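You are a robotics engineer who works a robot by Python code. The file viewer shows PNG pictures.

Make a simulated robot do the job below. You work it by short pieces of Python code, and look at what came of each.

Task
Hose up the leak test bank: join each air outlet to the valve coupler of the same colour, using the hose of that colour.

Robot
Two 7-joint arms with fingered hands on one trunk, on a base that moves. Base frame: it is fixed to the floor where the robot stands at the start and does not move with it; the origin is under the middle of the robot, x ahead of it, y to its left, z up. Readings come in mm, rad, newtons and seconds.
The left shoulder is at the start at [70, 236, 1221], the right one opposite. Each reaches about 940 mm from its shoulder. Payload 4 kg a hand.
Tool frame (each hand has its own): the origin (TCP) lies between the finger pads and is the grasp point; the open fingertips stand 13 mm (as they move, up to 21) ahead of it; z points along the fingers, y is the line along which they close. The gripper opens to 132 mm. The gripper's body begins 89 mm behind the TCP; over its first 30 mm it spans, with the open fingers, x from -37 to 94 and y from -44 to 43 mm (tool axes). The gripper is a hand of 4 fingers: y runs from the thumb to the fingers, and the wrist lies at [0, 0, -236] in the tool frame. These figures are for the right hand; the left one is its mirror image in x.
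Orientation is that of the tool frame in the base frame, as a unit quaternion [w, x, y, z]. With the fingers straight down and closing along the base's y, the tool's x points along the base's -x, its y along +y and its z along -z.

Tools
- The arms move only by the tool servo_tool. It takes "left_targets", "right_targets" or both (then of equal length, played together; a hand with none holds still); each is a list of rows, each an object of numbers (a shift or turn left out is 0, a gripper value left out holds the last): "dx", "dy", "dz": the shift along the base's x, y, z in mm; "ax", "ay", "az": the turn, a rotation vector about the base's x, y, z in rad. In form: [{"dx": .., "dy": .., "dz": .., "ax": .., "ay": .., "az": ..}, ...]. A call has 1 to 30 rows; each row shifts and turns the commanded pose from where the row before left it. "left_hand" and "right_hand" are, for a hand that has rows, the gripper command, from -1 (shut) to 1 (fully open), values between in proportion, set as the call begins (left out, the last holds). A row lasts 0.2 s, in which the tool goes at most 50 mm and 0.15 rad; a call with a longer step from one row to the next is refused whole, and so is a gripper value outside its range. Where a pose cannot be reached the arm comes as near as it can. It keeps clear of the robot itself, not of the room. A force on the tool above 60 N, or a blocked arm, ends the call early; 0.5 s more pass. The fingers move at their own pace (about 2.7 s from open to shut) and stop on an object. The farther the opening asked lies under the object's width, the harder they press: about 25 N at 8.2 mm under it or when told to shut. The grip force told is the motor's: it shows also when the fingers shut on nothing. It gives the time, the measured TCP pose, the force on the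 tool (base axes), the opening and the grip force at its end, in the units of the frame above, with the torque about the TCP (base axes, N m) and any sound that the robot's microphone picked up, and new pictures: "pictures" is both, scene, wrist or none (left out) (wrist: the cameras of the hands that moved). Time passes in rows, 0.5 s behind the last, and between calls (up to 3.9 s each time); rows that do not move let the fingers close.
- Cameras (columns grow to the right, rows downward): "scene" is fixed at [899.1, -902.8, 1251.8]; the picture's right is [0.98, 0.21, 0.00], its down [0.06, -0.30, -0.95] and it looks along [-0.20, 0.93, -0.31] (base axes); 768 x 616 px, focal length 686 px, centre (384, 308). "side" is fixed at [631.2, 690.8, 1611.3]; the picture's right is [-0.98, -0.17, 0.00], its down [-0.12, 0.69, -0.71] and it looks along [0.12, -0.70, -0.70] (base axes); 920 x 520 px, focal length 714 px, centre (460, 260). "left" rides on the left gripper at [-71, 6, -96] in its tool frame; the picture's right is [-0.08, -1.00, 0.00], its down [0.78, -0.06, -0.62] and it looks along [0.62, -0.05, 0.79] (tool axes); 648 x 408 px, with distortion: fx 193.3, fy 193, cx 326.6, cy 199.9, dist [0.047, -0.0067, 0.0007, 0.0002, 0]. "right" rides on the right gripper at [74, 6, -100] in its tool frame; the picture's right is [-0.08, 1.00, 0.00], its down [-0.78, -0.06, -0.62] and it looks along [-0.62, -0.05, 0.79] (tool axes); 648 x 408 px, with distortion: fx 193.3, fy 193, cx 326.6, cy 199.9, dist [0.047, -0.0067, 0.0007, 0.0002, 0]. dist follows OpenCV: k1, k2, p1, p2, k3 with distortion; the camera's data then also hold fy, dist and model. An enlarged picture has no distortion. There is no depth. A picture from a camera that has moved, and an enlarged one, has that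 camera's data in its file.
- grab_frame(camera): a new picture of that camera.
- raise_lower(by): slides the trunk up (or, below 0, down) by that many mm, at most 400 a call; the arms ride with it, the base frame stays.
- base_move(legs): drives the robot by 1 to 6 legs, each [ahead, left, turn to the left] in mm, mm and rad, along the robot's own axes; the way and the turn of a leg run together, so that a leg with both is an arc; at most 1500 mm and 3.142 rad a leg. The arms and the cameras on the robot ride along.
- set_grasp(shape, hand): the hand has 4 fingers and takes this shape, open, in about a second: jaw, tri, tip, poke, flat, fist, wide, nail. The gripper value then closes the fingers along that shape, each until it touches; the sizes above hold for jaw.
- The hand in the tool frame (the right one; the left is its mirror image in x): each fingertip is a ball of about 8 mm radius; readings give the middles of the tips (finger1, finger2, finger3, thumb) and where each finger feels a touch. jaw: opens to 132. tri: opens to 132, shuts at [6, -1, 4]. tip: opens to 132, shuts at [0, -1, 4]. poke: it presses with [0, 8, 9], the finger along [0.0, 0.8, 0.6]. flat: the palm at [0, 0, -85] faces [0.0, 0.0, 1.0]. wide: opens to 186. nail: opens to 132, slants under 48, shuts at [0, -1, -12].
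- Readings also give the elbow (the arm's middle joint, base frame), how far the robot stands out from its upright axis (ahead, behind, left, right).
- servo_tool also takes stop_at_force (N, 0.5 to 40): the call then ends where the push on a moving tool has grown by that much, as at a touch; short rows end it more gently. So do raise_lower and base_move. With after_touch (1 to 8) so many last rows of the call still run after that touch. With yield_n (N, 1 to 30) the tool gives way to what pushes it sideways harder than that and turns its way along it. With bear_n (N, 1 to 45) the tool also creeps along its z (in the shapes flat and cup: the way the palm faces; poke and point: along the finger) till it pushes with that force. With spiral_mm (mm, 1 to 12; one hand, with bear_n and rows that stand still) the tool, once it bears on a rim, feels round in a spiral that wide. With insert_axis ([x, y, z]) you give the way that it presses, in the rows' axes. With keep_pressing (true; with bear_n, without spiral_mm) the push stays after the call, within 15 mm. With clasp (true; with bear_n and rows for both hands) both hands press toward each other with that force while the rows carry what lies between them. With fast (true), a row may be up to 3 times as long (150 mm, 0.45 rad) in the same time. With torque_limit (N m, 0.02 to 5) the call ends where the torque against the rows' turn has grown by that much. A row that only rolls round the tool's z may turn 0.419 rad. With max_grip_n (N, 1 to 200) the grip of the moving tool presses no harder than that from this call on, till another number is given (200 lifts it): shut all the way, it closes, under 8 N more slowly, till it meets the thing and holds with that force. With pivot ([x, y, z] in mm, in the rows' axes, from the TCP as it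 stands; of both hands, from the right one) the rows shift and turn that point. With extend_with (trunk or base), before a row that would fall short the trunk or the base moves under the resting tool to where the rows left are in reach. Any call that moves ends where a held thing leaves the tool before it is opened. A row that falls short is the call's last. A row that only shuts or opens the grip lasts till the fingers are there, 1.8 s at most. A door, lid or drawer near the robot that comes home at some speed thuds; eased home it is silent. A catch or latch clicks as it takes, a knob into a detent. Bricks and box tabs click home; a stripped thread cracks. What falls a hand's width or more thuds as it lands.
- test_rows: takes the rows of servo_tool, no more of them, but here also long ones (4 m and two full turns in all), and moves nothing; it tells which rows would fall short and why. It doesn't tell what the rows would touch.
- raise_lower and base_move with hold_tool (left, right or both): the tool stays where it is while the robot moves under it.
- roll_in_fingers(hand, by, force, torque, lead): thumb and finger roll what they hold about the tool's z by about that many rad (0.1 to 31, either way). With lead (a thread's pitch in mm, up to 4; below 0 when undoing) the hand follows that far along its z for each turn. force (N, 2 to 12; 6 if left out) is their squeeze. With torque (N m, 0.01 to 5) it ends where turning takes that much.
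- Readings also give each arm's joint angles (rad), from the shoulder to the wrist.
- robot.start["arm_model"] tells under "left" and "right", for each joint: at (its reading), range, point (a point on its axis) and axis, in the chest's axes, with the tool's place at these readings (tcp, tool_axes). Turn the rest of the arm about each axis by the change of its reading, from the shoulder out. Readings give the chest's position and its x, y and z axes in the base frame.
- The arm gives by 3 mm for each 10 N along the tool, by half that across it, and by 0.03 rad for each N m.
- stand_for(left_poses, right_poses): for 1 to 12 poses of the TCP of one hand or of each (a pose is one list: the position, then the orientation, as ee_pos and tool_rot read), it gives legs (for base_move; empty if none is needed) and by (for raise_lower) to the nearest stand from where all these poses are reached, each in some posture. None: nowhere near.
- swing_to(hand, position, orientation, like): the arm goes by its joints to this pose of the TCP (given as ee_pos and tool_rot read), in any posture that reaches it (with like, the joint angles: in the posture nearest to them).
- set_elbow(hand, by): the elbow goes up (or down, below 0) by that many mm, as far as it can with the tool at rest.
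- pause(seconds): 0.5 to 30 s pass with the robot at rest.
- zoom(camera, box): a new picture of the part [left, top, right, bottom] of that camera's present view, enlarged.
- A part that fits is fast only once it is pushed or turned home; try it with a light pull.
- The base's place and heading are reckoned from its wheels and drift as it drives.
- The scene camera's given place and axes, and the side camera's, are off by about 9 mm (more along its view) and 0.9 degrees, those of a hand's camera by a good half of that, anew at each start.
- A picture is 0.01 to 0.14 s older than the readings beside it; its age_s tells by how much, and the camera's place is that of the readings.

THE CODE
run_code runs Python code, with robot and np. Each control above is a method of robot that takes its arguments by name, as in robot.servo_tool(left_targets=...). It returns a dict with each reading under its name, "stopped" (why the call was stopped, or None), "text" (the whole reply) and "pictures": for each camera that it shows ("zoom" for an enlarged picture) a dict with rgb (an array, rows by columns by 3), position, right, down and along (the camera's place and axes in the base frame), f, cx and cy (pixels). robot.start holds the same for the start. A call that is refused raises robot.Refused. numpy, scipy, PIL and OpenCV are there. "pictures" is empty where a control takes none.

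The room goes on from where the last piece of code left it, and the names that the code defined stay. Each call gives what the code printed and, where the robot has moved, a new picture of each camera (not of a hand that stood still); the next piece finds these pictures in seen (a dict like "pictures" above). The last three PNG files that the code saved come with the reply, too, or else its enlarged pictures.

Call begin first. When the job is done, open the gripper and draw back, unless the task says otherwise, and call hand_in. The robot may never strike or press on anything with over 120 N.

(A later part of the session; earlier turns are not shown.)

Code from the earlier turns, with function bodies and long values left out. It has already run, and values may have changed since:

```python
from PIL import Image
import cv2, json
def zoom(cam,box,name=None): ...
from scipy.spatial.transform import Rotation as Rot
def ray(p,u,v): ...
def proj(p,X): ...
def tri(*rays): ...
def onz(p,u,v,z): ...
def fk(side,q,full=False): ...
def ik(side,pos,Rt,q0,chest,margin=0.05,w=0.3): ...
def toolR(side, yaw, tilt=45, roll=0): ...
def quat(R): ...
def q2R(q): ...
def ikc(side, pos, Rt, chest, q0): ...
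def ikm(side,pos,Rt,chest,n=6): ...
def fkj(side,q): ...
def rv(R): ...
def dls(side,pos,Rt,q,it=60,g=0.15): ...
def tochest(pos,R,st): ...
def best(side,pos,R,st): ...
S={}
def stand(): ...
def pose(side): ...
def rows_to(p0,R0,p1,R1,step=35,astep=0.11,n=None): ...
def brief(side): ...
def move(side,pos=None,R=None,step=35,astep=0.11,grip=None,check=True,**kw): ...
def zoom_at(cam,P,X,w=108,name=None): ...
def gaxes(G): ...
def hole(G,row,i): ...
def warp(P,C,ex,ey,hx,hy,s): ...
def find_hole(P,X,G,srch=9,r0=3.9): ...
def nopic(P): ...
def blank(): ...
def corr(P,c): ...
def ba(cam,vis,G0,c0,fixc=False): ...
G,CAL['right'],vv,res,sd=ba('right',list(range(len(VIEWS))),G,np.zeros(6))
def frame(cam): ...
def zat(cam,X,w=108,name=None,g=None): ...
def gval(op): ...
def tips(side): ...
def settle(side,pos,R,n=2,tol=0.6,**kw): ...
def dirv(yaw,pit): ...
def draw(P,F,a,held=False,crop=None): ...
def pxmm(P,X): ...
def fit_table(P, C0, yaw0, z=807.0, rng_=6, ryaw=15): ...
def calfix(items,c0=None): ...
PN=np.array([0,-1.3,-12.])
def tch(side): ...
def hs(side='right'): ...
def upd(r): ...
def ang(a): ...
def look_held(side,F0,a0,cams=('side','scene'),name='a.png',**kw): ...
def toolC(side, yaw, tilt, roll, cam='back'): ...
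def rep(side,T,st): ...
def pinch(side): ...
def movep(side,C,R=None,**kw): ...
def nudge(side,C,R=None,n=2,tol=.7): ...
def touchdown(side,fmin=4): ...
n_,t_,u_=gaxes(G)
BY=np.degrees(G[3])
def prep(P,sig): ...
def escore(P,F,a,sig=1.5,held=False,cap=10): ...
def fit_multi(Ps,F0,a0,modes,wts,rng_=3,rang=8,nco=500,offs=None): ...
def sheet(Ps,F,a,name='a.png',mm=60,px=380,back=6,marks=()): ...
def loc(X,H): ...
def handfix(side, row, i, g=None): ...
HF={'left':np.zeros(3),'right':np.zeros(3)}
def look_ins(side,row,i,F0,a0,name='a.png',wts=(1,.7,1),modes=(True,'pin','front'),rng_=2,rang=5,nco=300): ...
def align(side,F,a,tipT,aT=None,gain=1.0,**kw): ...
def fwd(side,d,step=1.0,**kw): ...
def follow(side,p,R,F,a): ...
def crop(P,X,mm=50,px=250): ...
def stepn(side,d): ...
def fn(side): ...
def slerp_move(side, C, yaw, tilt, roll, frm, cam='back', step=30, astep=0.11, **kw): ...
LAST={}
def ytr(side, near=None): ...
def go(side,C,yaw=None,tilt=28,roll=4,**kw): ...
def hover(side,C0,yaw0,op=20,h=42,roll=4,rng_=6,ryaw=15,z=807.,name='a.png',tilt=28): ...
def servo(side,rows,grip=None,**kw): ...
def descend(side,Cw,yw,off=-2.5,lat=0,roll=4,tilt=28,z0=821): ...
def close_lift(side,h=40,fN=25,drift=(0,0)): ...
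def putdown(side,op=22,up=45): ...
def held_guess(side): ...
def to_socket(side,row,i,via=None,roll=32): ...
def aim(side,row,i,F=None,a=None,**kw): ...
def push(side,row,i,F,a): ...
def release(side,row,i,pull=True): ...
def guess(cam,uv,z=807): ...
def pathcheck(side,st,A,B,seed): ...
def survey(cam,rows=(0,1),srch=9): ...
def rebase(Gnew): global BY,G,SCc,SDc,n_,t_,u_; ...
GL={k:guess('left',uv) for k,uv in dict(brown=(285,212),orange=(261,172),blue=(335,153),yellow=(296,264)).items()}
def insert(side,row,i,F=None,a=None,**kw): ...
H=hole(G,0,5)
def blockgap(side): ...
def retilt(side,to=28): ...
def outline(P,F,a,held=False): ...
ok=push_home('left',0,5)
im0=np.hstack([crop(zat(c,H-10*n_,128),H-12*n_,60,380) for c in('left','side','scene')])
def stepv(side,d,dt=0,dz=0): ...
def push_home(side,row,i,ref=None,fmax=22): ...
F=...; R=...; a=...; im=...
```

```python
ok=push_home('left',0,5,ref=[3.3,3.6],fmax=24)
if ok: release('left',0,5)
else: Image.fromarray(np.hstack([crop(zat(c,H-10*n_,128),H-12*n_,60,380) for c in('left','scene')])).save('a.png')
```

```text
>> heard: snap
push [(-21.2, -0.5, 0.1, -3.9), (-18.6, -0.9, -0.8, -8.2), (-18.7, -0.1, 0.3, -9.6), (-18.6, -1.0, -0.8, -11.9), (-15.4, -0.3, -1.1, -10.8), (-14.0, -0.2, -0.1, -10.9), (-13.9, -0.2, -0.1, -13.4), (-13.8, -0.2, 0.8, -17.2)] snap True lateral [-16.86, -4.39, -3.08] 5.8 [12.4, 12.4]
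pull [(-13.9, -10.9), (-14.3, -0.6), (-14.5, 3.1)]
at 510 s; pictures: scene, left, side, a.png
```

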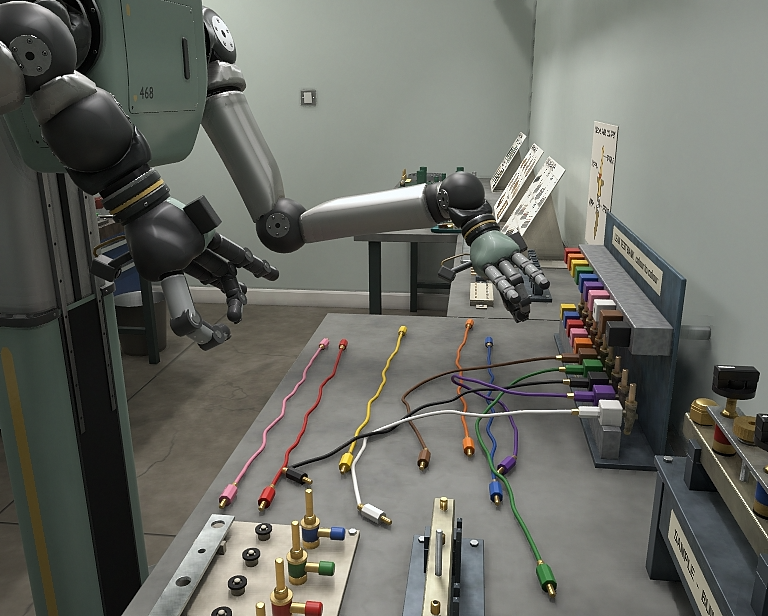

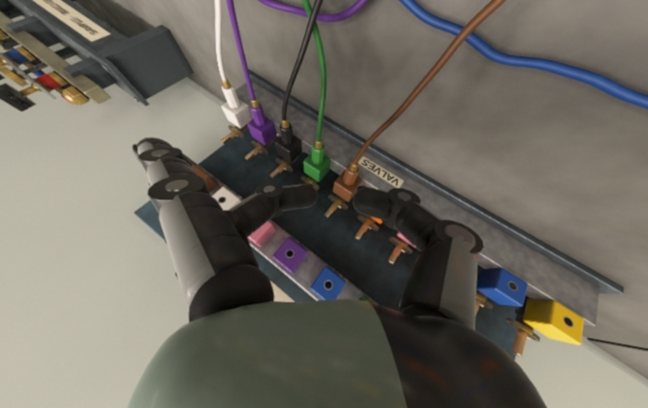

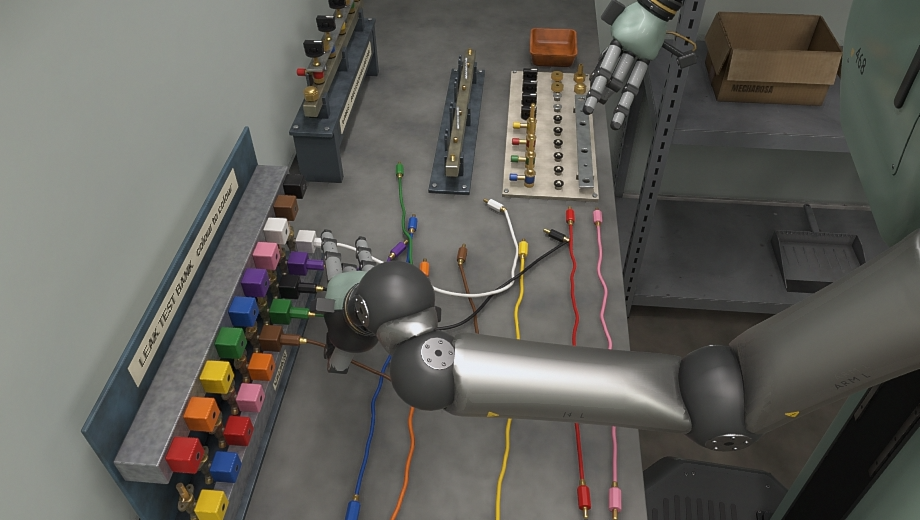

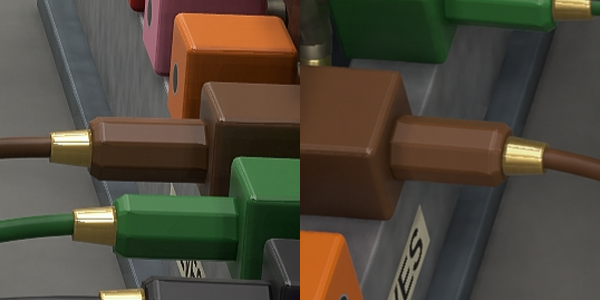

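```python
def look2(side,row,i,F,a,**kw):
    H=hole(G,row,i);g=frame(side);d,nh=handfix(side,row,i,g)
    if d is not None: HF[side]=d
    P=zat(side,F-8*a,130,g=g);P['position']=P['position']+HF[side]
    Ps=[P,zat('side',F,153),zat('scene',F,128)];modes=(True,'pin','front')
    F1,a1,sc=fit_multi(Ps,F,a,modes,(1,.7,1),**kw)
    if sc[1]<.55 and sc[2]>.6: F1,a1,sc=fit_multi(Ps,F1,a1,modes,(1,0,1),rng_=1,rang=3,nco=100)
    elif sc[2]<.55 and sc[1]>.55: F1,a1,sc=fit_multi(Ps,F1,a1,modes,(1,1,0),rng_=1,rang=3,nco=100)
    im=sheet(Ps,F1,a1,None,marks=[H])
    print('  tip',loc(F1+13*a1,H),'ang',ang(a1)-[BY,0],'sc',sc,'hf',HF[side],nh,'tilt',round(ytr(side)[1],1),'op',S[side+'_opening'])
    return F1,a1,im,sc
def align(side,F,a,tipT,gain=1.0,mint=23,**kw):
    p,R=pose(side);tip=F+13*a;w=np.cross(a,n_)*gain
    for k in range(30):
        dR=Rot.from_rotvec(w).as_matrix()
        if np.degrees(np.arcsin((dR@R)[:,2]@n_))>=mint: break
        ax=np.cross(R[:,2],n_);w=w+ax/np.linalg.norm(ax)*.008
    servo(side,rows_to(p,R,tipT+dR@(p-tip),dR@R,5,.03)+[{}],**kw)
    return follow(side,p,R,F,a)
def aim(side,row,i,F=None,a=None):
    H=hole(G,row,i);mint=23.5 if row==0 else 8
    if F is None:
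        F,a=held_guess(side);F,a,im,sc=look2(side,row,i,F,a,rng_=4,rang=10,nco=800)
        LAST['im']=im
        if sum(sorted(sc)[1:])<1.2: Image.fromarray(im).save('a.png');raise RuntimeError('poor fit')
    for k,d in enumerate((4.5,3,3,3)):
        F,a=align(side,F,a,H-d*n_,stop_at_force=4,gain=.85 if k<1 else .4,mint=mint)
        F,a,im,sc=look2(side,row,i,F,a,nco=200,rng_=1.5,rang=5);e=loc(F+13*a,H)
        if np.hypot(e[1],e[2])<.8 and np.degrees(np.arccos(min(1,a@n_)))<(3 if k<1 else 7): break
    LAST['im']=im;LAST['Fa']=(F,a);Image.fromarray(im).save('a.png')
    return F,a
def enter(side,row,i,F,a):
    H=hole(G,row,i);p,R=pose(side);e=loc(F+13*a,H);ref=loc(pinch(side),H)[1:]-e[1:]
    cock=np.degrees(np.arccos(min(1,a@n_)))
    d=n_*(-e[0]+2)-t_*e[1]*.7-u_*e[2]*.7;k=int(-e[0]+2.5)
    rows=[dict(dx=float(d[0]/k),dy=float(d[1]/k),dz=float(d[2]/k))]*k+[dict(dx=float(n_[0]),dy=float(n_[1]))]*6
    servo(side,rows,stop_at_force=4);F,a=follow(side,p,R,F,a);d=loc(F+13*a,H);print('entered',d,S[side+'_contact_force'],'cock',round(cock,1))
    if d[0]<3.2 or cock>3:
        F,a,im,sc=look2(side,row,i,F,a,nco=300,rng_=2,rang=5);Image.fromarray(im).save('a.png');LAST['Fa']=(F,a)
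        if loc(F+13*a,H)[0]<3: raise RuntimeError('not in')
        for k in range(3):
            e=loc(F-15*a,H)
            if np.hypot(e[1],e[2])<1.2: break
            p,R=pose(side)
            for j in range(2): stepv(side,0.3,-e[1]/2,-e[2]/2)
            F,a,im,sc=look2(side,row,i,H-7.5*n_,n_,rng_=1.5,rang=5,nco=300)
        ref=loc(pinch(side),H)[1:]
    return ref
def insert(side,row,i,F=None,a=None):
    F,a=aim(side,row,i,F,a);e=loc(F+13*a,hole(G,row,i))
    assert np.hypot(e[1],e[2])<1.1
    ref=enter(side,row,i,F,a)
    assert push_home(side,row,i,ref)
    release(side,row,i)
    A=np.array(Image.open('a.png'));B=cv2.resize(LAST['im'],(750,250),interpolation=cv2.INTER_AREA);A=cv2.resize(A,(500,250),interpolation=cv2.INTER_AREA)
    Image.fromarray(np.hstack([B,A])).save('a.png')
go('left',[830,260,950],40,28,15)
go('left',[785,410,890],90,28,4);print(brief('left'))
Cw,yw,sc,im=hover('left',GL['orange'],86,h=38,rng_=8,name='c.png')
assert sc>.6
t=descend('left',Cw,yw,off=-3)
assert max(t[1,2],t[3,2])<812.5
close_lift('left',60,drift=(0,-5))
go('left',[810,370,940],55,28,12,step=20)
go('left',[840,250,950],20,28,25,step=20)
to_socket('left',0,4)
insert('left',0,4)
```

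```text
left pos [787.5, 416.6, 879.1] F [-0.3, 0.3, -0.2] open 23.2 grip 0.1 q [0.33, 0.38, -0.32, 1.6, -0.17, -1.86, 0.38] stop None
plug [783.71 427.8  807.  ] 88.3 0.86 left pos [783.1, 431.7, 838.9] F [-0.8, -0.3, 0.5] open 21.2 grip 0.0 q [0.28, 0.41, -0.32, 1.55, -0.19, -1.72, 0.35] stop None
down: finger [801.34 423.77 810.59] thumb [764.05 423.59 810.26] idle z [806.07 828.91] F [-0.36, -0.01, 5.1] [[-25.9, 100.8, -4.6], None, None, [-6.2, -21.4, -4.9]]
  along -3.8 lat 1.1
closed 9.2 lifted pos [784.3, 424.3, 858.1] F [0.2, -0.5, 0.0] open 8.7 grip 11.5 tips [[-22.5, 80.1, 2.4], [-0.2, 11.3, -10.3], [23.0, 79.2, 2.9], [-0.4, -15.4, -12.2]] touch [None, [0.2, 6.1, -9.6], None, [0.6, -7.6, -10.6]] stop None
pos [937.9, 167.9, 856.3] F [0.2, 0.8, 0.4] open 8.2 grip 10.9 tips [[-22.8, 78.4, 4.1], [-0.2, 11.3, -10.3], [23.4, 77.0, 3.0], [-0.4, -15.4, -12.2]] touch [None, [0.2, 6.0, -9.8], None, [-0.5, -7.8, -9.0]] stop None
  tip [-15.96  -0.52   0.53] ang [2.29 3.6 ] sc [0.68, 0.65, 0.86] hf [-0.62 -1.05 -3.09] 4 tilt 27.9 op 8.2
  tip [-4.99  0.33  0.67] ang [-0.21  0.5 ] sc [0.74, 0.23, 0.87] hf [ 0.28 -1.14 -3.18] 3 tilt 24.2 op 8.2
entered [3.56 0.7  0.11] [0.3, -1.2, 0.3] cock 0.6
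  >> heard: snap
push [(-23.0, 0.6, -0.2, -4.1), (-21.7, 0.4, -0.6, -4.7), (-19.7, -0.4, 0.1, -7.2), (-17.3, -0.1, 0.4, -9.6), (-18.2, 0.7, -0.6, -12.3), (-14.9, 1.4, -0.9, -12.1), (-13.2, 0.6, -0.8, -11.0), (-12.8, 0.6, -0.9, -14.2)] snap True lateral [-14.33, 1.19, 2.23] 8.0 [4.8, 4.9]
pull [(-12.8, -7.0), (-15.3, 1.0), (-15.4, 2.2), (-15.5, 4.5)]
at 557 s; pictures: scene, left, side, c.png, a.png
```

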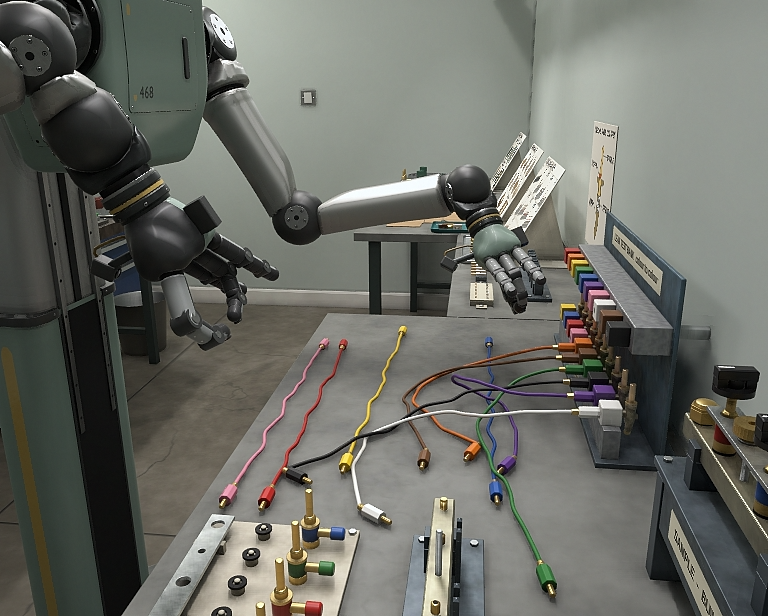

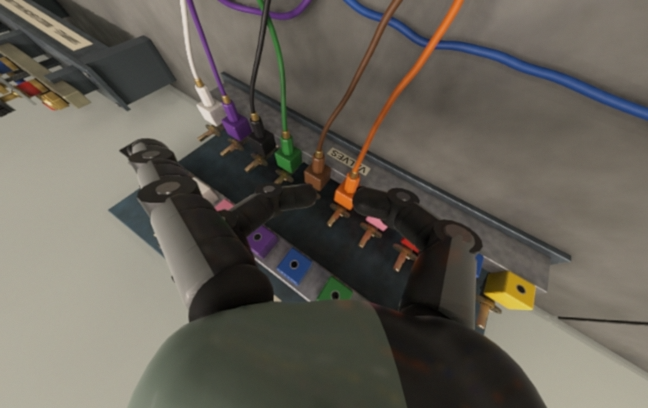

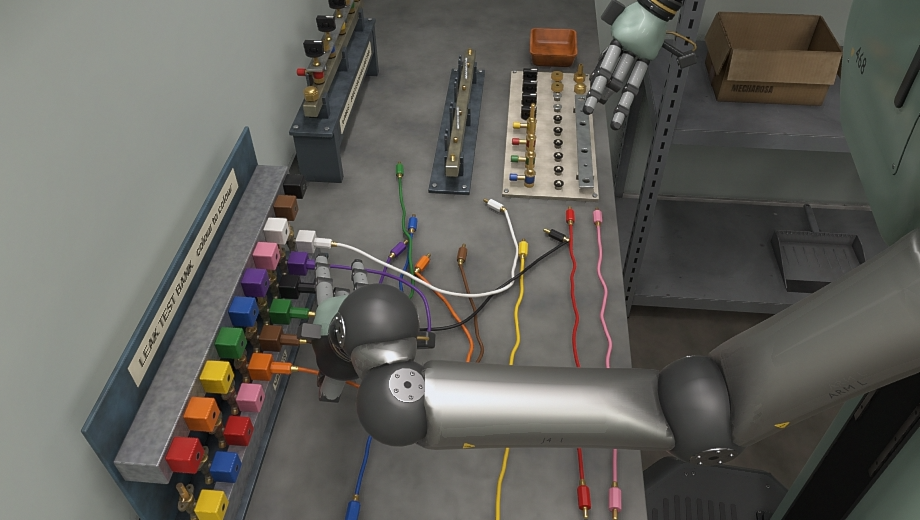

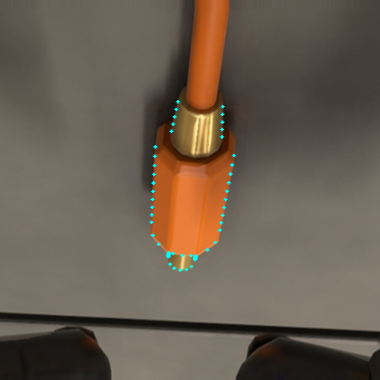

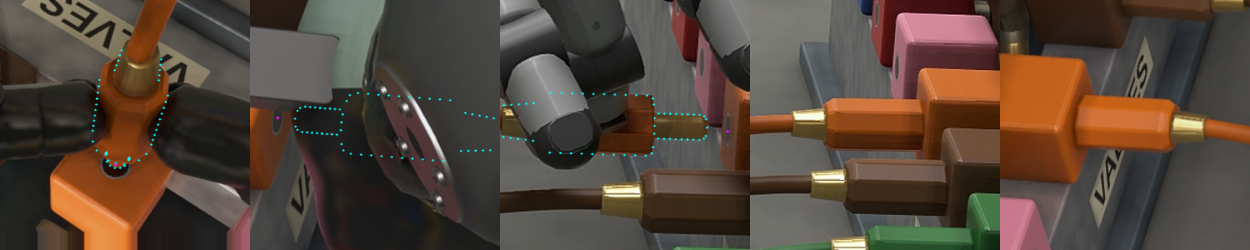

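```python
Cp=guess('scene',(324,344));print(Cp,guess('scene',(343,344)))
go('left',[800,280,970],30,28,15)
go('left',[560,270,900],85,15,4);print(brief('left'),S['left_elbow'])
Cw,yw,sc,im=hover('left',Cp,85,h=38,rng_=8,name='c.png',tilt=10,roll=3,op=16)
V=zat('left',[564,257,807],150);print(fit_table(V,[564,257],95))
```

```text
[526.24 253.58 807.  ] [561.36 260.78 807.  ]
left pos [561.1, 272.6, 888.4] F [0.2, -0.3, -0.3] open 23.5 grip 0.0 q [-0.2, 0.4, -0.46, 2.32, -0.02, -2.01, 0.48] stop None [258.4, 418.1, 1013.9]
plug [527.23 255.03 807.  ] 91.4 0.73 left pos [529.7, 253.2, 839.2] F [0.4, -0.1, 0.6] open 14.0 grip 0.1 q [-0.34, 0.39, -0.45, 2.28, 0.02, -1.83, 0.46] stop None
(array([563.6 , 258.49, 807.  ]), np.float64(97.78122355276778), np.float64(0.6910970455184361))
at 562 s; pictures: scene, left, side, c.png
```

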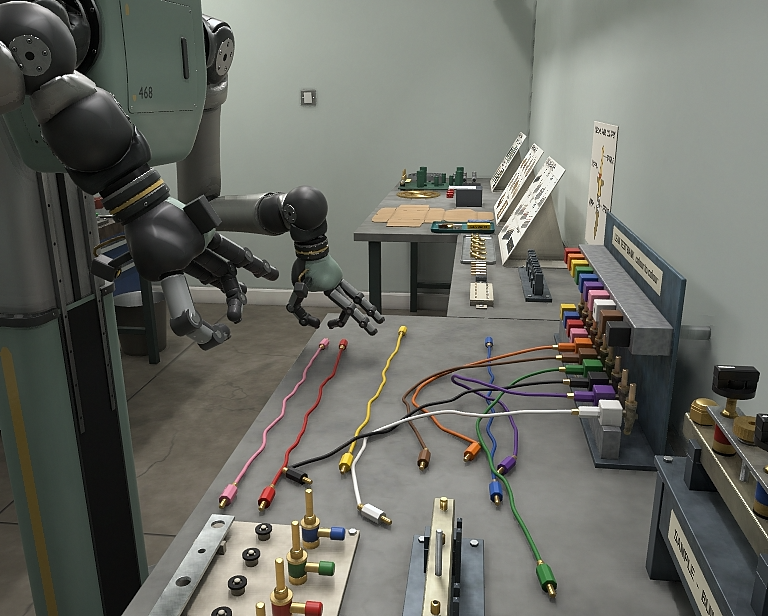

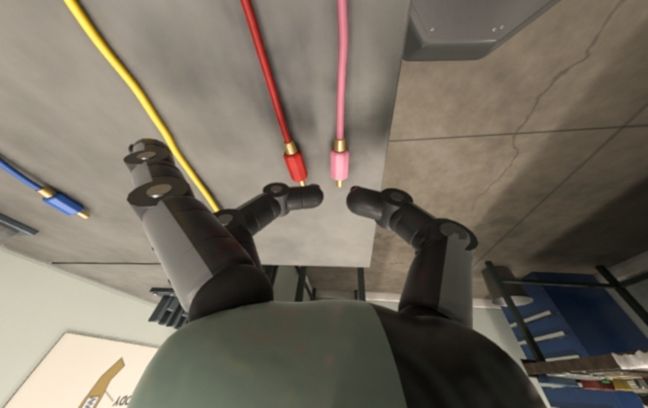

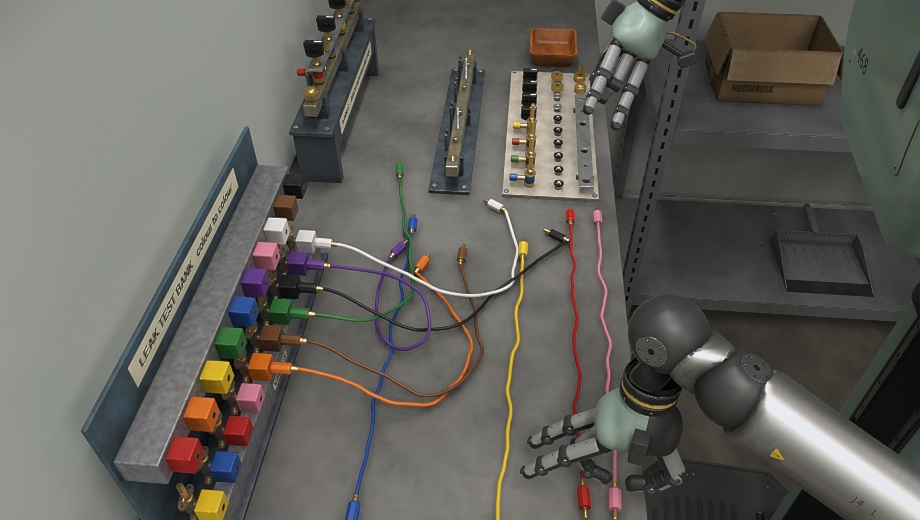

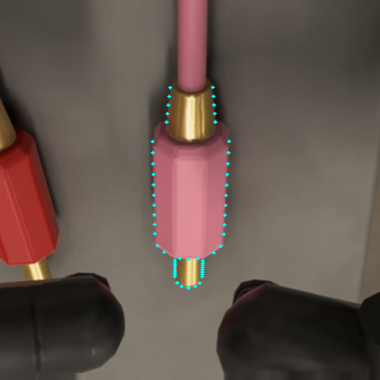

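```python
a=dirv(np.radians(yw),0);Cpin=Cw+21.5*a
t=descend('left',Cpin,101,off=0,tilt=8,roll=2.5)
servo('left',[{}]*6,grip=-1,max_grip_n=6);print(hs('left'))
servo('left',[dict(dz=2.5)]*4);print(hs('left'))
go('left',pinch('left')+[8,80,4],92,8,2.5,step=10);print(hs('left'))
putdown('left',up=36)
```

```text
down: finger [544.43 281.16 808.6 ] thumb [510.59 274.11 809.41] idle z [811.33 817.75] F [0.15, 0.36, 4.06] [None, [-2.4, 32.7, -8.5], None, [-5.4, -13.6, -3.5]]
  along 1.1 lat -0.6
pos [530.8, 280.0, 798.7] F [3.0, 0.2, 5.1] open 1.8 grip 6.6 tips [[-23.3, 94.2, -4.7], [0.0, 7.0, -11.0], [23.4, 84.5, 0.0], [-0.2, -12.0, -12.2]] touch [[-24.5, 93.4, 1.1], [0.3, 1.2, -10.4], [22.0, 85.1, 7.2], [-1.0, -4.5, -10.6]] stop None
pos [527.7, 278.8, 806.4] F [-0.7, 0.1, 0.9] open 1.3 grip 3.4 tips [[-22.5, 89.7, -2.1], [0.7, 7.8, -9.8], [22.9, 92.1, -4.1], [-0.2, -12.0, -12.2]] touch [None, [0.0, 1.5, -10.4], None, [-1.4, -5.8, -10.4]] stop None
pos [536.5, 358.6, 808.7] F [1.0, -1.2, -0.6] open 2.1 grip 2.4 tips [[-23.2, 94.9, -6.6], [-0.5, 8.0, -10.9], [22.7, 90.2, -3.0], [-0.2, -12.0, -12.2]] touch [None, [0.3, 0.9, -10.3], None, [0.2, -4.7, -10.6]] stop None
put at [534.91 358.   811.1 ]
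at 581 s; pictures: scene, left, side
```

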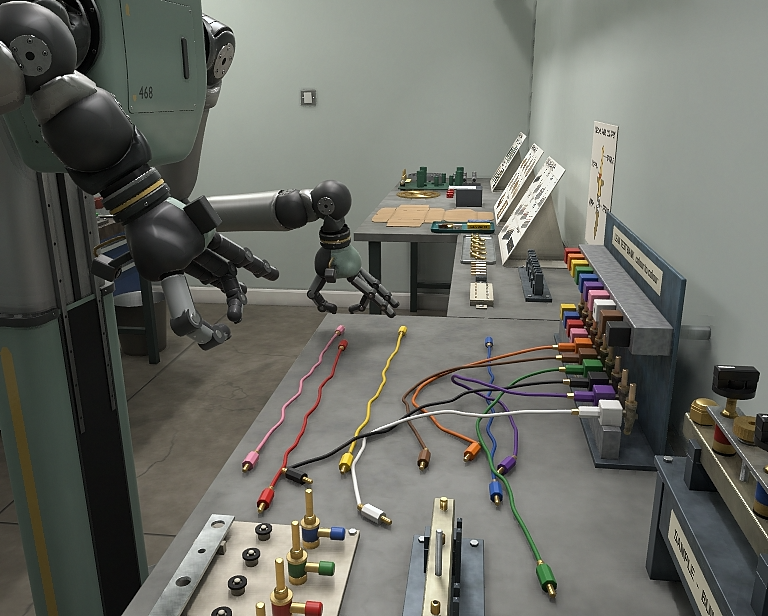

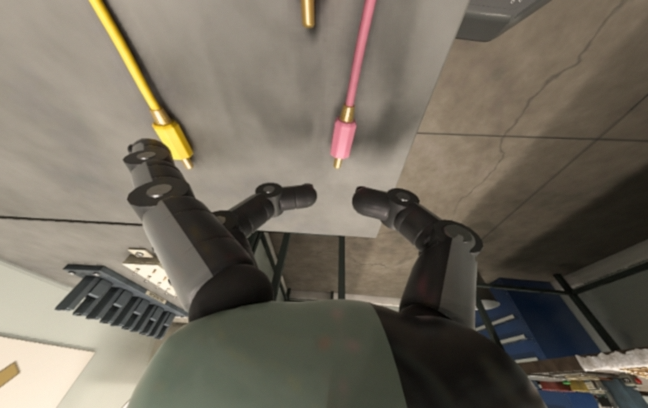

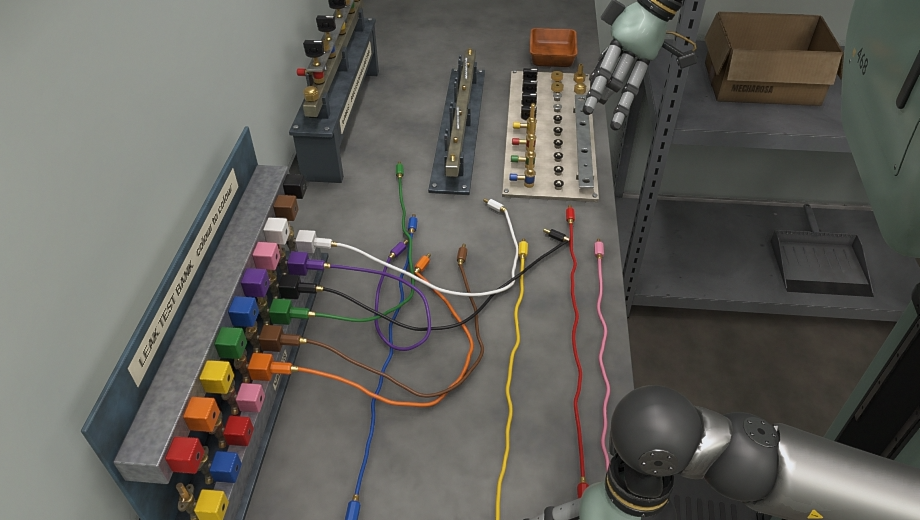

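```python
Cp=guess('left',(343,140));print(Cp)
r=upd(robot.raise_lower(by=1385-S['chest position'][2]));print(r['chest position'])
Cw,yw,sc,im=hover('left',Cp,91,h=34,rng_=6,name='c.png')
assert sc>.6
t=descend('left',Cw,yw,off=-3)
assert max(t[1,2],t[3,2])<812.5
close_lift('left',50,drift=(10,0))
go('left',[640,330,910],55,28,10,step=20);print(brief('left'))
go('left',[780,270,930],20,28,25,step=20);print(brief('left'))
r=upd(robot.raise_lower(by=-50));print(r['chest position'],hs('left'))
to_socket('left',0,3)
insert('left',0,3)
```

```text
[533.9  338.15 807.  ]
[227.8, 56.1, 1383.6]
plug [533.84 336.18 807.  ] 89.4 0.7 left pos [535.3, 340.7, 834.1] F [-0.9, -0.1, 0.7] open 19.1 grip 0.0 q [-0.17, 0.64, -0.67, 2.08, -0.08, -1.83, 0.89] stop None
down: finger [552.83 333.94 811.74] thumb [516.71 333.05 810.66] idle z [807.04 827.56] F [-1.44, 1.48, 6.07] [[-25.9, 101.5, -6.4], None, None, [-5.8, -20.9, -4.5]]
  along -2.8 lat -0.3
closed 10.1 lifted pos [544.9, 337.4, 848.2] F [0.4, 0.5, -0.5] open 9.0 grip 11.1 tips [[-23.8, 81.0, 2.2], [-0.2, 10.7, -11.3], [23.0, 79.4, 2.9], [-0.4, -14.5, -12.9]] touch [None, [-0.1, 6.5, -9.6], None, [-0.6, -7.6, -11.4]] stop None
left pos [647.2, 333.6, 900.5] F [0.5, 0.1, 0.7] open 8.9 grip 11.1 q [-0.15, 0.69, -0.48, 2.19, -0.24, -1.55, 0.37] stop None
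left pos [787.2, 267.1, 919.9] F [-0.4, -1.2, -0.1] open 7.9 grip 11.0 q [0.02, 0.27, 0.03, 1.89, -0.98, -1.04, 0.01] stop None
[228.8, 55.7, 1333.9] pos [787.5, 267.8, 869.8] F [0.0, 0.3, -0.2] open 7.9 grip 11.1 tips [[-23.0, 78.6, 3.6], [-0.2, 10.7, -11.3], [22.9, 77.8, 4.2], [-0.4, -14.5, -12.9]] touch [None, [0.1, 6.3, -9.8], None, [-0.4, -8.3, -9.3]] stop None
pos [935.2, 215.6, 856.3] F [-0.3, -0.6, 0.6] open 7.9 grip 10.7 tips [[-23.0, 78.6, 3.6], [-0.2, 10.7, -11.3], [22.9, 77.8, 4.2], [-0.4, -14.5, -12.9]] touch [None, [0.3, 6.3, -10.0], None, [-0.1, -7.7, -10.2]] stop None
  tip [-15.21   0.47   1.16] ang [2.89 2.8 ] sc [0.62, 0.14, 0.81] hf [-1.06 -0.09 -3.04] 4 tilt 28.2 op 7.9
  tip [-4.85  0.16  0.52] ang [0.79 1.4 ] sc [0.64, 0.04, 0.8] hf [-1.08  0.29 -2.08] 3 tilt 25.5 op 7.9
entered [ 3.99 -1.01 -0.88] [0.7, -0.1, 0.1] cock 1.6
  >> heard: snap
push [(-22.8, -0.0, -0.4, -5.0), (-20.3, 0.4, -1.3, -5.5), (-18.9, -0.2, -1.0, -8.2), (-19.5, 0.3, 0.2, -9.1), (-17.4, 0.3, 0.2, -12.5), (-15.4, -0.9, 0.6, -10.2), (-12.9, 0.4, -0.1, -10.6), (-12.5, 0.6, 0.1, -15.3)] snap True lateral [-15.33, -0.34, 2.06] 7.5 [5.3, 5.8]
pull [(-12.6, -8.5), (-13.6, 0.8), (-13.7, 4.5)]
at 625 s; pictures: scene, right, left, side, c.png, a.png
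```

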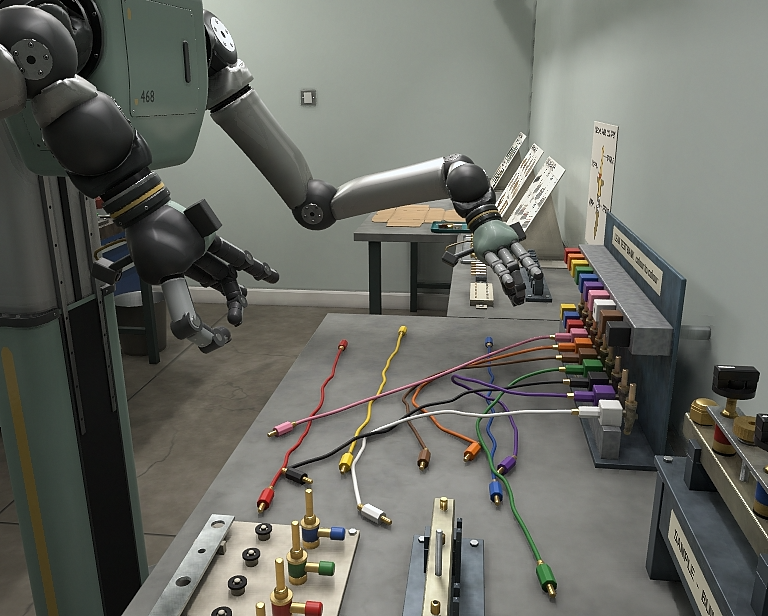

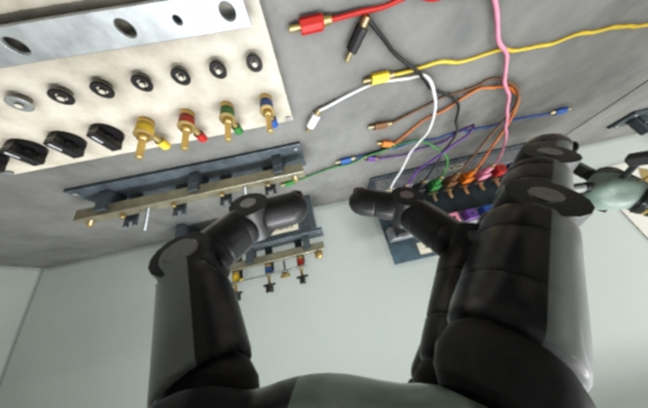

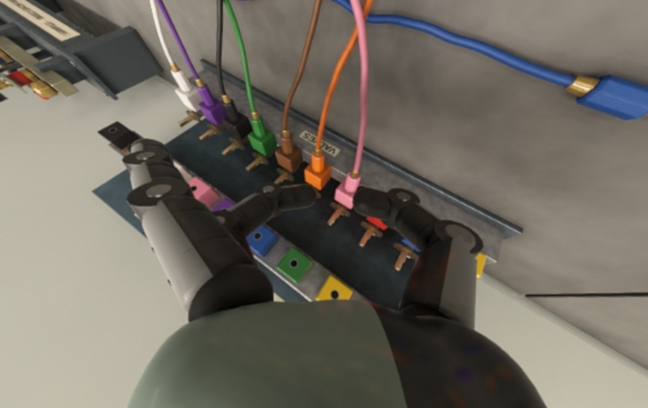

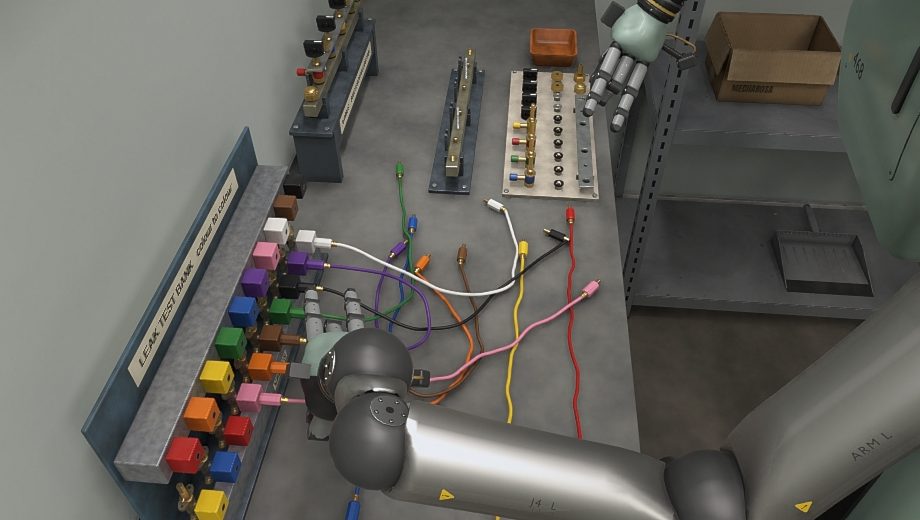

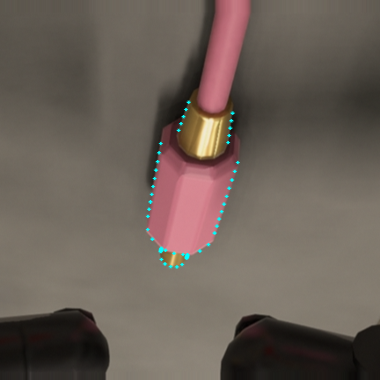

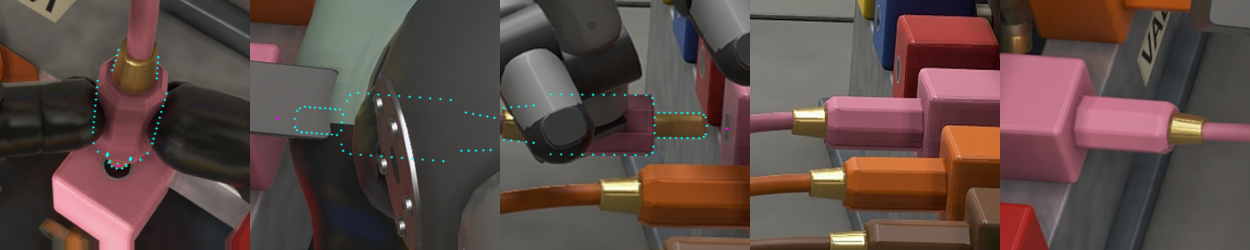

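```python
go('left',[780,290,960],30,28,15)
r=upd(robot.raise_lower(by=1390-S['chest position'][2]));print(r['chest position'])
go('left',[590,270,880],88,26,4);print(brief('left'))
Cw,yw,sc,im=hover('left',[563.6,258.5],96,h=32,rng_=6,name='c.png')
assert sc>.6
t=descend('left',Cw,yw,off=-3,roll=4.5)
assert max(t[1,2],t[3,2])<812.5
close_lift('left',45,drift=(10,0))
go('left',[660,320,900],55,28,10,step=20);print(brief('left'))
go('left',[780,320,930],20,28,25,step=20);print(brief('left'))
r=upd(robot.raise_lower(by=-40));print(r['chest position'],hs('left'))
to_socket('left',0,2)
insert('left',0,2)
```

```text
[229.0, 56.1, 1389.5]
OFF 73.2878798284404 17.370477322771848 left pos [653.3, 280.5, 909.5] F [0.2, -0.5, 0.2] open 23.9 grip 0.0 q [1.46, 0.37, -2.17, 1.97, -1.48, -0.57, 3.01] stop None left hand would fall short: row 8, 9, 10 (row 8: joint 5, 7 at its end (1 is at the shoulder); short by 24.0 mm and 0.105 rad; another posture of the arm reaches the last pose; with extend_with the robot looks for a place from which the rows are in reach)
left fingertips at the last pose, as now bent (base frame): [[694.0, 247.0, 878.0], [611.0, 270.0, 881.0], [689.0, 290.0, 894.0], [570.0, 271.0, 880.0]]
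Traceback (most recent call last):
  File "code73", line 4, in <module>
    go('left',[590,270,880],88,26,4);print(brief('left'))
    ~~^^^^^^^^^^^^^^^^^^^^^^^^^^^^^^
  File "code45", line 30, in go
    slerp_move(side,C,yaw,tilt,roll,fr,**kw);YAW[side]=yaw
    ~~~~~~~~~~^^^^^^^^^^^^^^^^^^^^^^^^^^^^^^
  File "code45", line 17, in slerp_move
    if e>7 or ea>3: print('OFF',e,ea,brief(side),t['text']);raise RuntimeError('short')
                                                            ^^^^^^^^^^^^^^^^^^^^^^^^^^^
RuntimeError: short
at 631 s; pictures: scene, right, left, side
```

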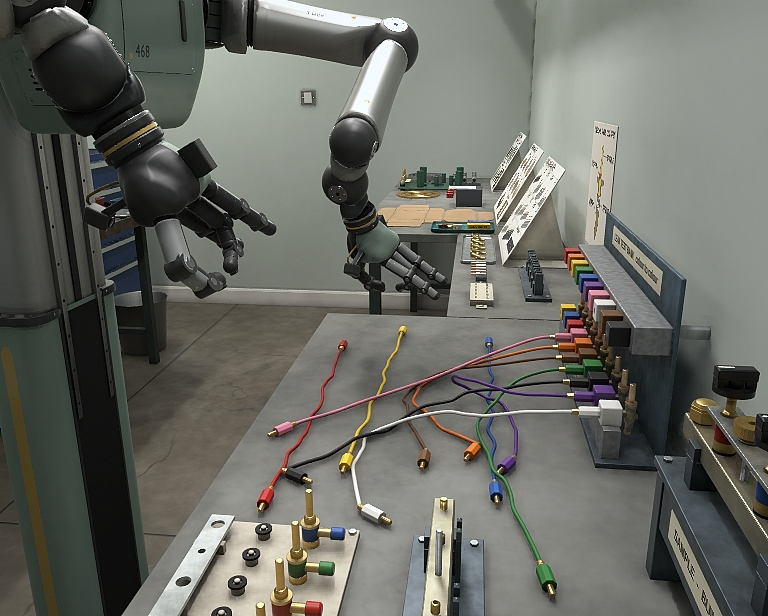

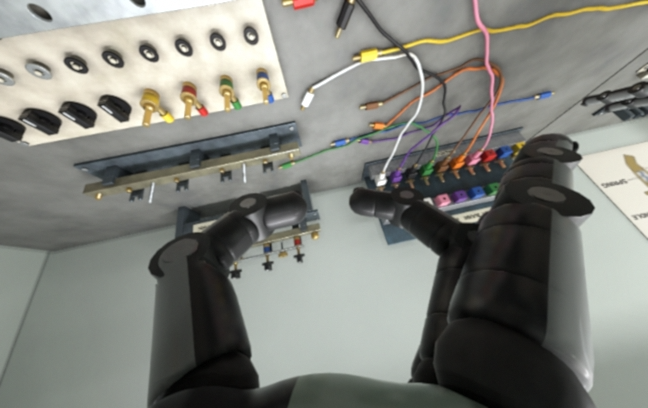

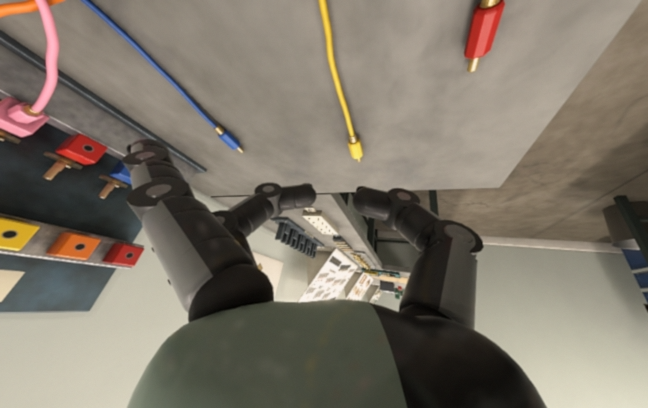

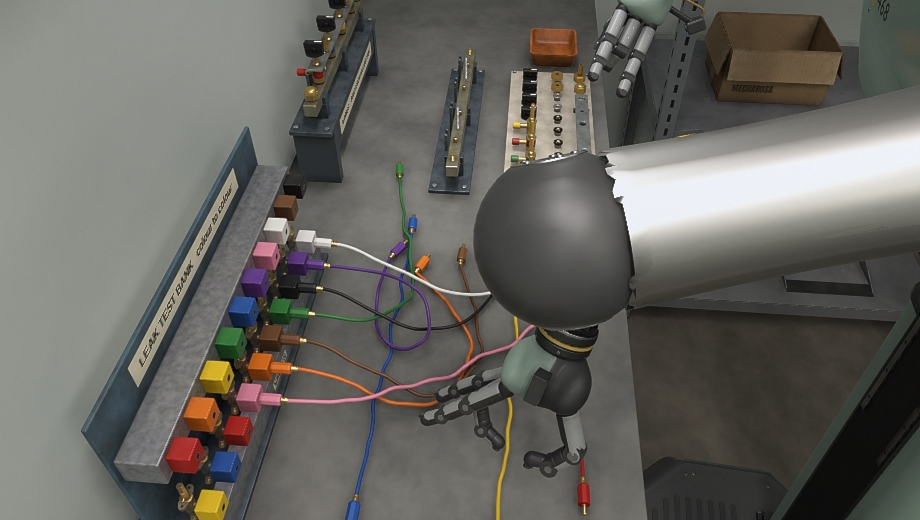

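```python
def slerp_rows(side,C,yaw,tilt,roll,frm,cam='back',step=30,astep=.11):
    p0,R0=pose(side);C0=p0+R0@PN;C=np.array(C,float);to=np.array([yaw,tilt,roll],float);frm=np.array(frm,float)
    n=max(1,int(np.ceil(max(np.linalg.norm(C-C0)/step,np.radians(np.linalg.norm(to-frm))/astep))))
    dR0=Rot.from_matrix(R0@toolC(side,*frm,cam).T).as_rotvec();n=max(n,int(np.linalg.norm(dR0)/.03))
    rows=[];pp,Rp=p0,R0
    for k in range(1,n+1):
        s=k/n;R=Rot.from_rotvec(dR0*(1-s)).as_matrix()@toolC(side,*(frm+(to-frm)*s),cam);p=C0+(C-C0)*s-R@PN
        rows+=rows_to(pp,Rp,p,R,49,.148);pp,Rp=p,R
    return rows,pp,Rp
def slerp_move(side,C,yaw,tilt,roll,frm,cam='back',step=30,astep=.11,force=False,**kw):
    rows,pp,Rp=slerp_rows(side,C,yaw,tilt,roll,frm,cam,step,astep)
    for i in range(0,len(rows),30):
        t=robot.test_rows(**{side+'_targets':rows[i:i+30]});LAST['test']=t
        if 'every row' not in t['text'] and not force: print(t['text'][:300],brief(side));raise RuntimeError('would fall short')
        r=servo(side,rows[i:i+30],**kw)
        if r['stopped']: print('STOPPED',r['stopped'],hs(side));raise RuntimeError('stopped')
    p,Rn=pose(side);e=np.linalg.norm(p-pp);ea=np.degrees(np.linalg.norm(rv(Rn@Rp.T)))
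    if e>7 or ea>3: print('OFF',e,ea,brief(side),t['text']);raise RuntimeError('short')
def elbow(side,z):
    r=upd(robot.set_elbow(hand=side,by=float(z-S[side+'_elbow'][2])));print('elbow',S[side+'_elbow'],np.round(S[side+'_joint angles'],2))
print(ytr('left'))
go('left',[790,290,950],20,28,15,force=True);print(brief('left'),S['left_elbow'])
elbow('left',1050)
go('left',[680,290,910],55,28,4);print(brief('left'),S['left_elbow'])
```

```text
[70.82 26.83  6.97]
left pos [796.7, 289.5, 940.0] F [0.0, -0.2, -0.4] open 23.9 grip 0.1 q [1.54, 0.86, -2.14, 1.92, -0.6, -0.61, 1.25] stop None [541.4, 539.9, 1365.4]
elbow [378.2, 401.5, 1073.2] [ 0.16  0.32 -0.03  1.85 -1.2  -1.2   0.2 ]
left pos [684.6, 293.3, 900.1] F [1.2, -0.5, 0.0] open 23.9 grip 0.0 q [0.01, 0.37, -0.38, 2.0, -0.76, -1.75, 0.57] stop None [327.7, 408.7, 1063.7]
at 638 s; pictures: scene, left, side
```

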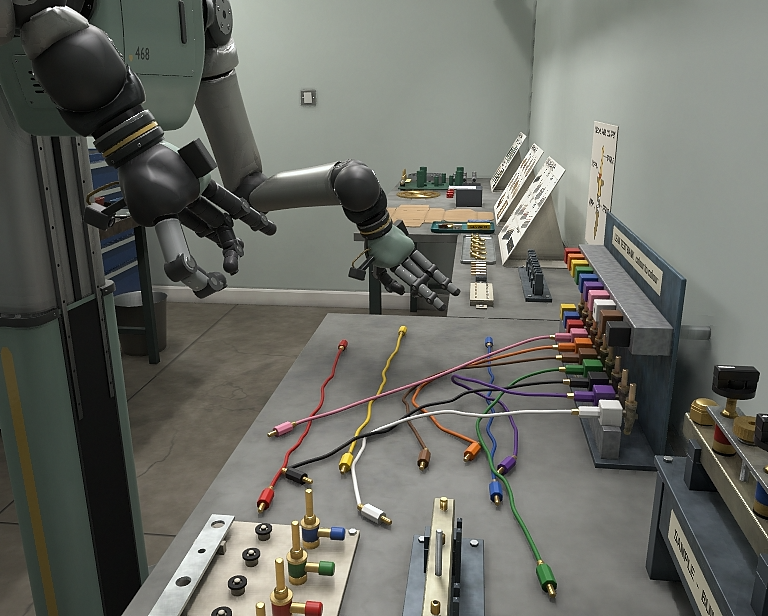

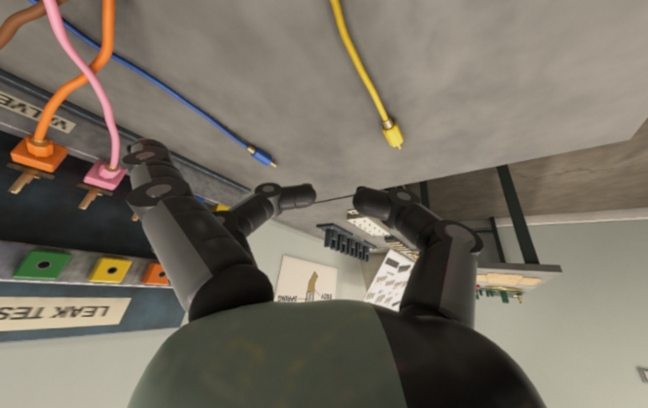

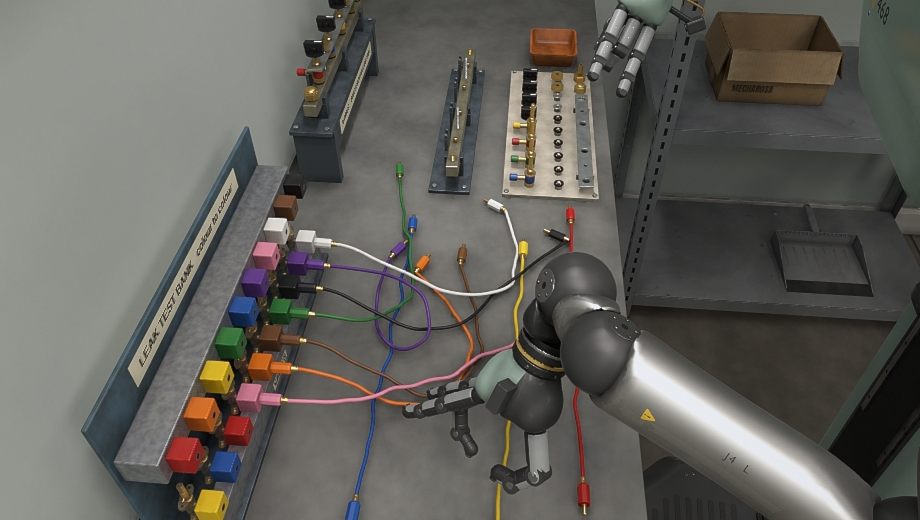

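```python
go('left',[590,270,870],85,26,4);print(brief('left'))
Cw,yw,sc,im=hover('left',[563.6,258.5],96,h=32,rng_=6,name='c.png');print(brief('left'))
assert sc>.6
t=descend('left',Cw,yw,off=-3,roll=4.5)
assert max(t[1,2],t[3,2])<812.5
close_lift('left',45,drift=(10,0))
go('left',[660,320,900],55,28,10,step=20);print(brief('left'))
go('left',[780,320,930],20,28,25,step=20);print(brief('left'))
r=upd(robot.raise_lower(by=-40));print(r['chest position'],hs('left'))
to_socket('left',0,2)
insert('left',0,2)
```

```text
left pos [592.2, 275.5, 859.2] F [-0.7, 0.1, -0.2] open 23.9 grip 0.1 q [-0.08, 0.35, -0.51, 1.98, -0.54, -1.92, 1.0] stop None
plug [562.97 257.07 807.  ] 95.7 0.87 left pos [565.9, 257.9, 831.6] F [0.1, 0.9, 0.2] open 19.1 grip 0.1 q [-0.07, 0.31, -0.59, 1.88, -0.51, -1.97, 1.21] stop None
left pos [565.9, 257.9, 831.6] F [0.1, 0.9, 0.2] open 19.1 grip 0.1 q [-0.07, 0.31, -0.59, 1.88, -0.51, -1.97, 1.21] stop None
down: finger [583.19 256.15 811.1 ] thumb [545.29 252.19 809.84] idle z [806.61 827.9 ] F [-0.76, 1.22, 7.22] [None, None, None, [-5.9, -21.3, -3.8]]
  along -2.8 lat -0.7
closed 9.2 lifted pos [576.2, 261.8, 843.3] F [0.0, -0.2, 0.4] open 7.7 grip 11.0 tips [[-23.3, 81.4, 2.1], [0.4, 11.0, -11.2], [23.2, 79.2, 3.5], [-0.8, -14.7, -13.5]] touch [None, [0.4, 5.9, -8.8], None, [0.2, -8.0, -10.4]] stop None
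left pos [666.6, 323.7, 889.7] F [1.0, -0.7, 0.7] open 7.7 grip 11.8 q [-0.06, 0.58, -0.41, 2.08, -0.75, -1.55, 0.74] stop None
left pos [785.8, 316.8, 919.5] F [-0.9, 0.0, -0.5] open 6.9 grip 11.0 q [0.18, 0.86, -0.46, 1.88, -0.76, -0.69, 0.45] stop None
[227.8, 56.8, 1349.8] pos [785.1, 316.6, 880.6] F [0.5, 0.1, 0.6] open 6.9 grip 11.1 tips [[-23.1, 76.7, 4.0], [-0.2, 10.7, -10.1], [23.3, 77.1, 3.2], [-0.8, -14.7, -13.5]] touch [None, [-1.0, 6.3, -8.0], None, [0.5, -7.8, -9.0]] stop None
pos [929.1, 265.8, 858.0] F [0.2, 0.8, -0.2] open 6.9 grip 11.1 tips [[-23.1, 76.7, 4.0], [-0.2, 10.7, -10.1], [23.3, 77.1, 3.2], [-0.8, -14.7, -13.5]] touch [None, [-0.7, 6.0, -8.0], None, [0.1, -7.7, -7.5]] stop None
  tip [-17.5    2.2    1.38] ang [1.99 4.  ] sc [0.7, 0.01, 0.86] hf [ 0.38 -1.2  -2.33] 3 tilt 28.3 op 6.9
  tip [-4.16  1.75  1.02] ang [6.49 7.2 ] sc [0.72, 0.04, 0.85] hf [-1.23 -0.97 -1.75] 2 tilt 24.2 op 6.8
  tip [-2.89 -0.88  0.74] ang [5.39 6.4 ] sc [0.72, 0.17, 0.83] hf [-0.68 -1.47 -1.99] 2 tilt 23.2 op 6.8
  tip [-3.23  0.64  0.08] ang [5.09 7.1 ] sc [0.72, 0.08, 0.82] hf [-1.17 -1.11 -2.66] 3 tilt 24.0 op 6.8
  tip [-3.24 -0.08 -0.09] ang [4.99 6.7 ] sc [0.72, 0.1, 0.8] hf [-0.56 -1.28 -1.05] 3 tilt 24.0 op 6.8
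entered [ 3.27 -0.35 -0.19] [-1.5, -0.6, -1.5] cock 8.4
  tip [ 3.05 -0.92  0.97] ang [6.29 9.6 ] sc [0.64, 0.13, 0.72] hf [-1.21 -0.73 -2.59] 2 tilt 24.0 op 6.2
  tip [ 3.58 -0.94  0.8 ] ang [2.49 3.3 ] sc [0.66, 0.13, 0.87] hf [-1.41 -0.93 -2.42] 2 tilt 23.9 op 4.9
  tip [3.9  0.93 0.28] ang [2.09 0.7 ] sc [0.69, 0.2, 0.89] hf [-1.36  0.11 -1.69] 2 tilt 24.1 op 4.1
  >> heard: snap
push [(-19.6, -0.3, 0.6, -3.8), (-19.1, -0.2, 0.5, -5.5), (-18.5, -0.1, -0.9, -7.9), (-17.6, -0.6, 0.8, -9.3), (-16.3, -0.4, 0.8, -13.2), (-14.5, 0.1, -0.6, -10.9), (-11.5, 0.1, 0.1, -12.0), (-11.4, 0.1, 0.0, -16.0)] snap True lateral [-15.52, -6.11, 4.04] 5.2 [1.9, 2.5]
pull [(-11.4, -7.8), (-11.6, -1.0), (-12.6, 3.9)]
at 688 s; pictures: scene, right, left, side, c.png, a.png
```

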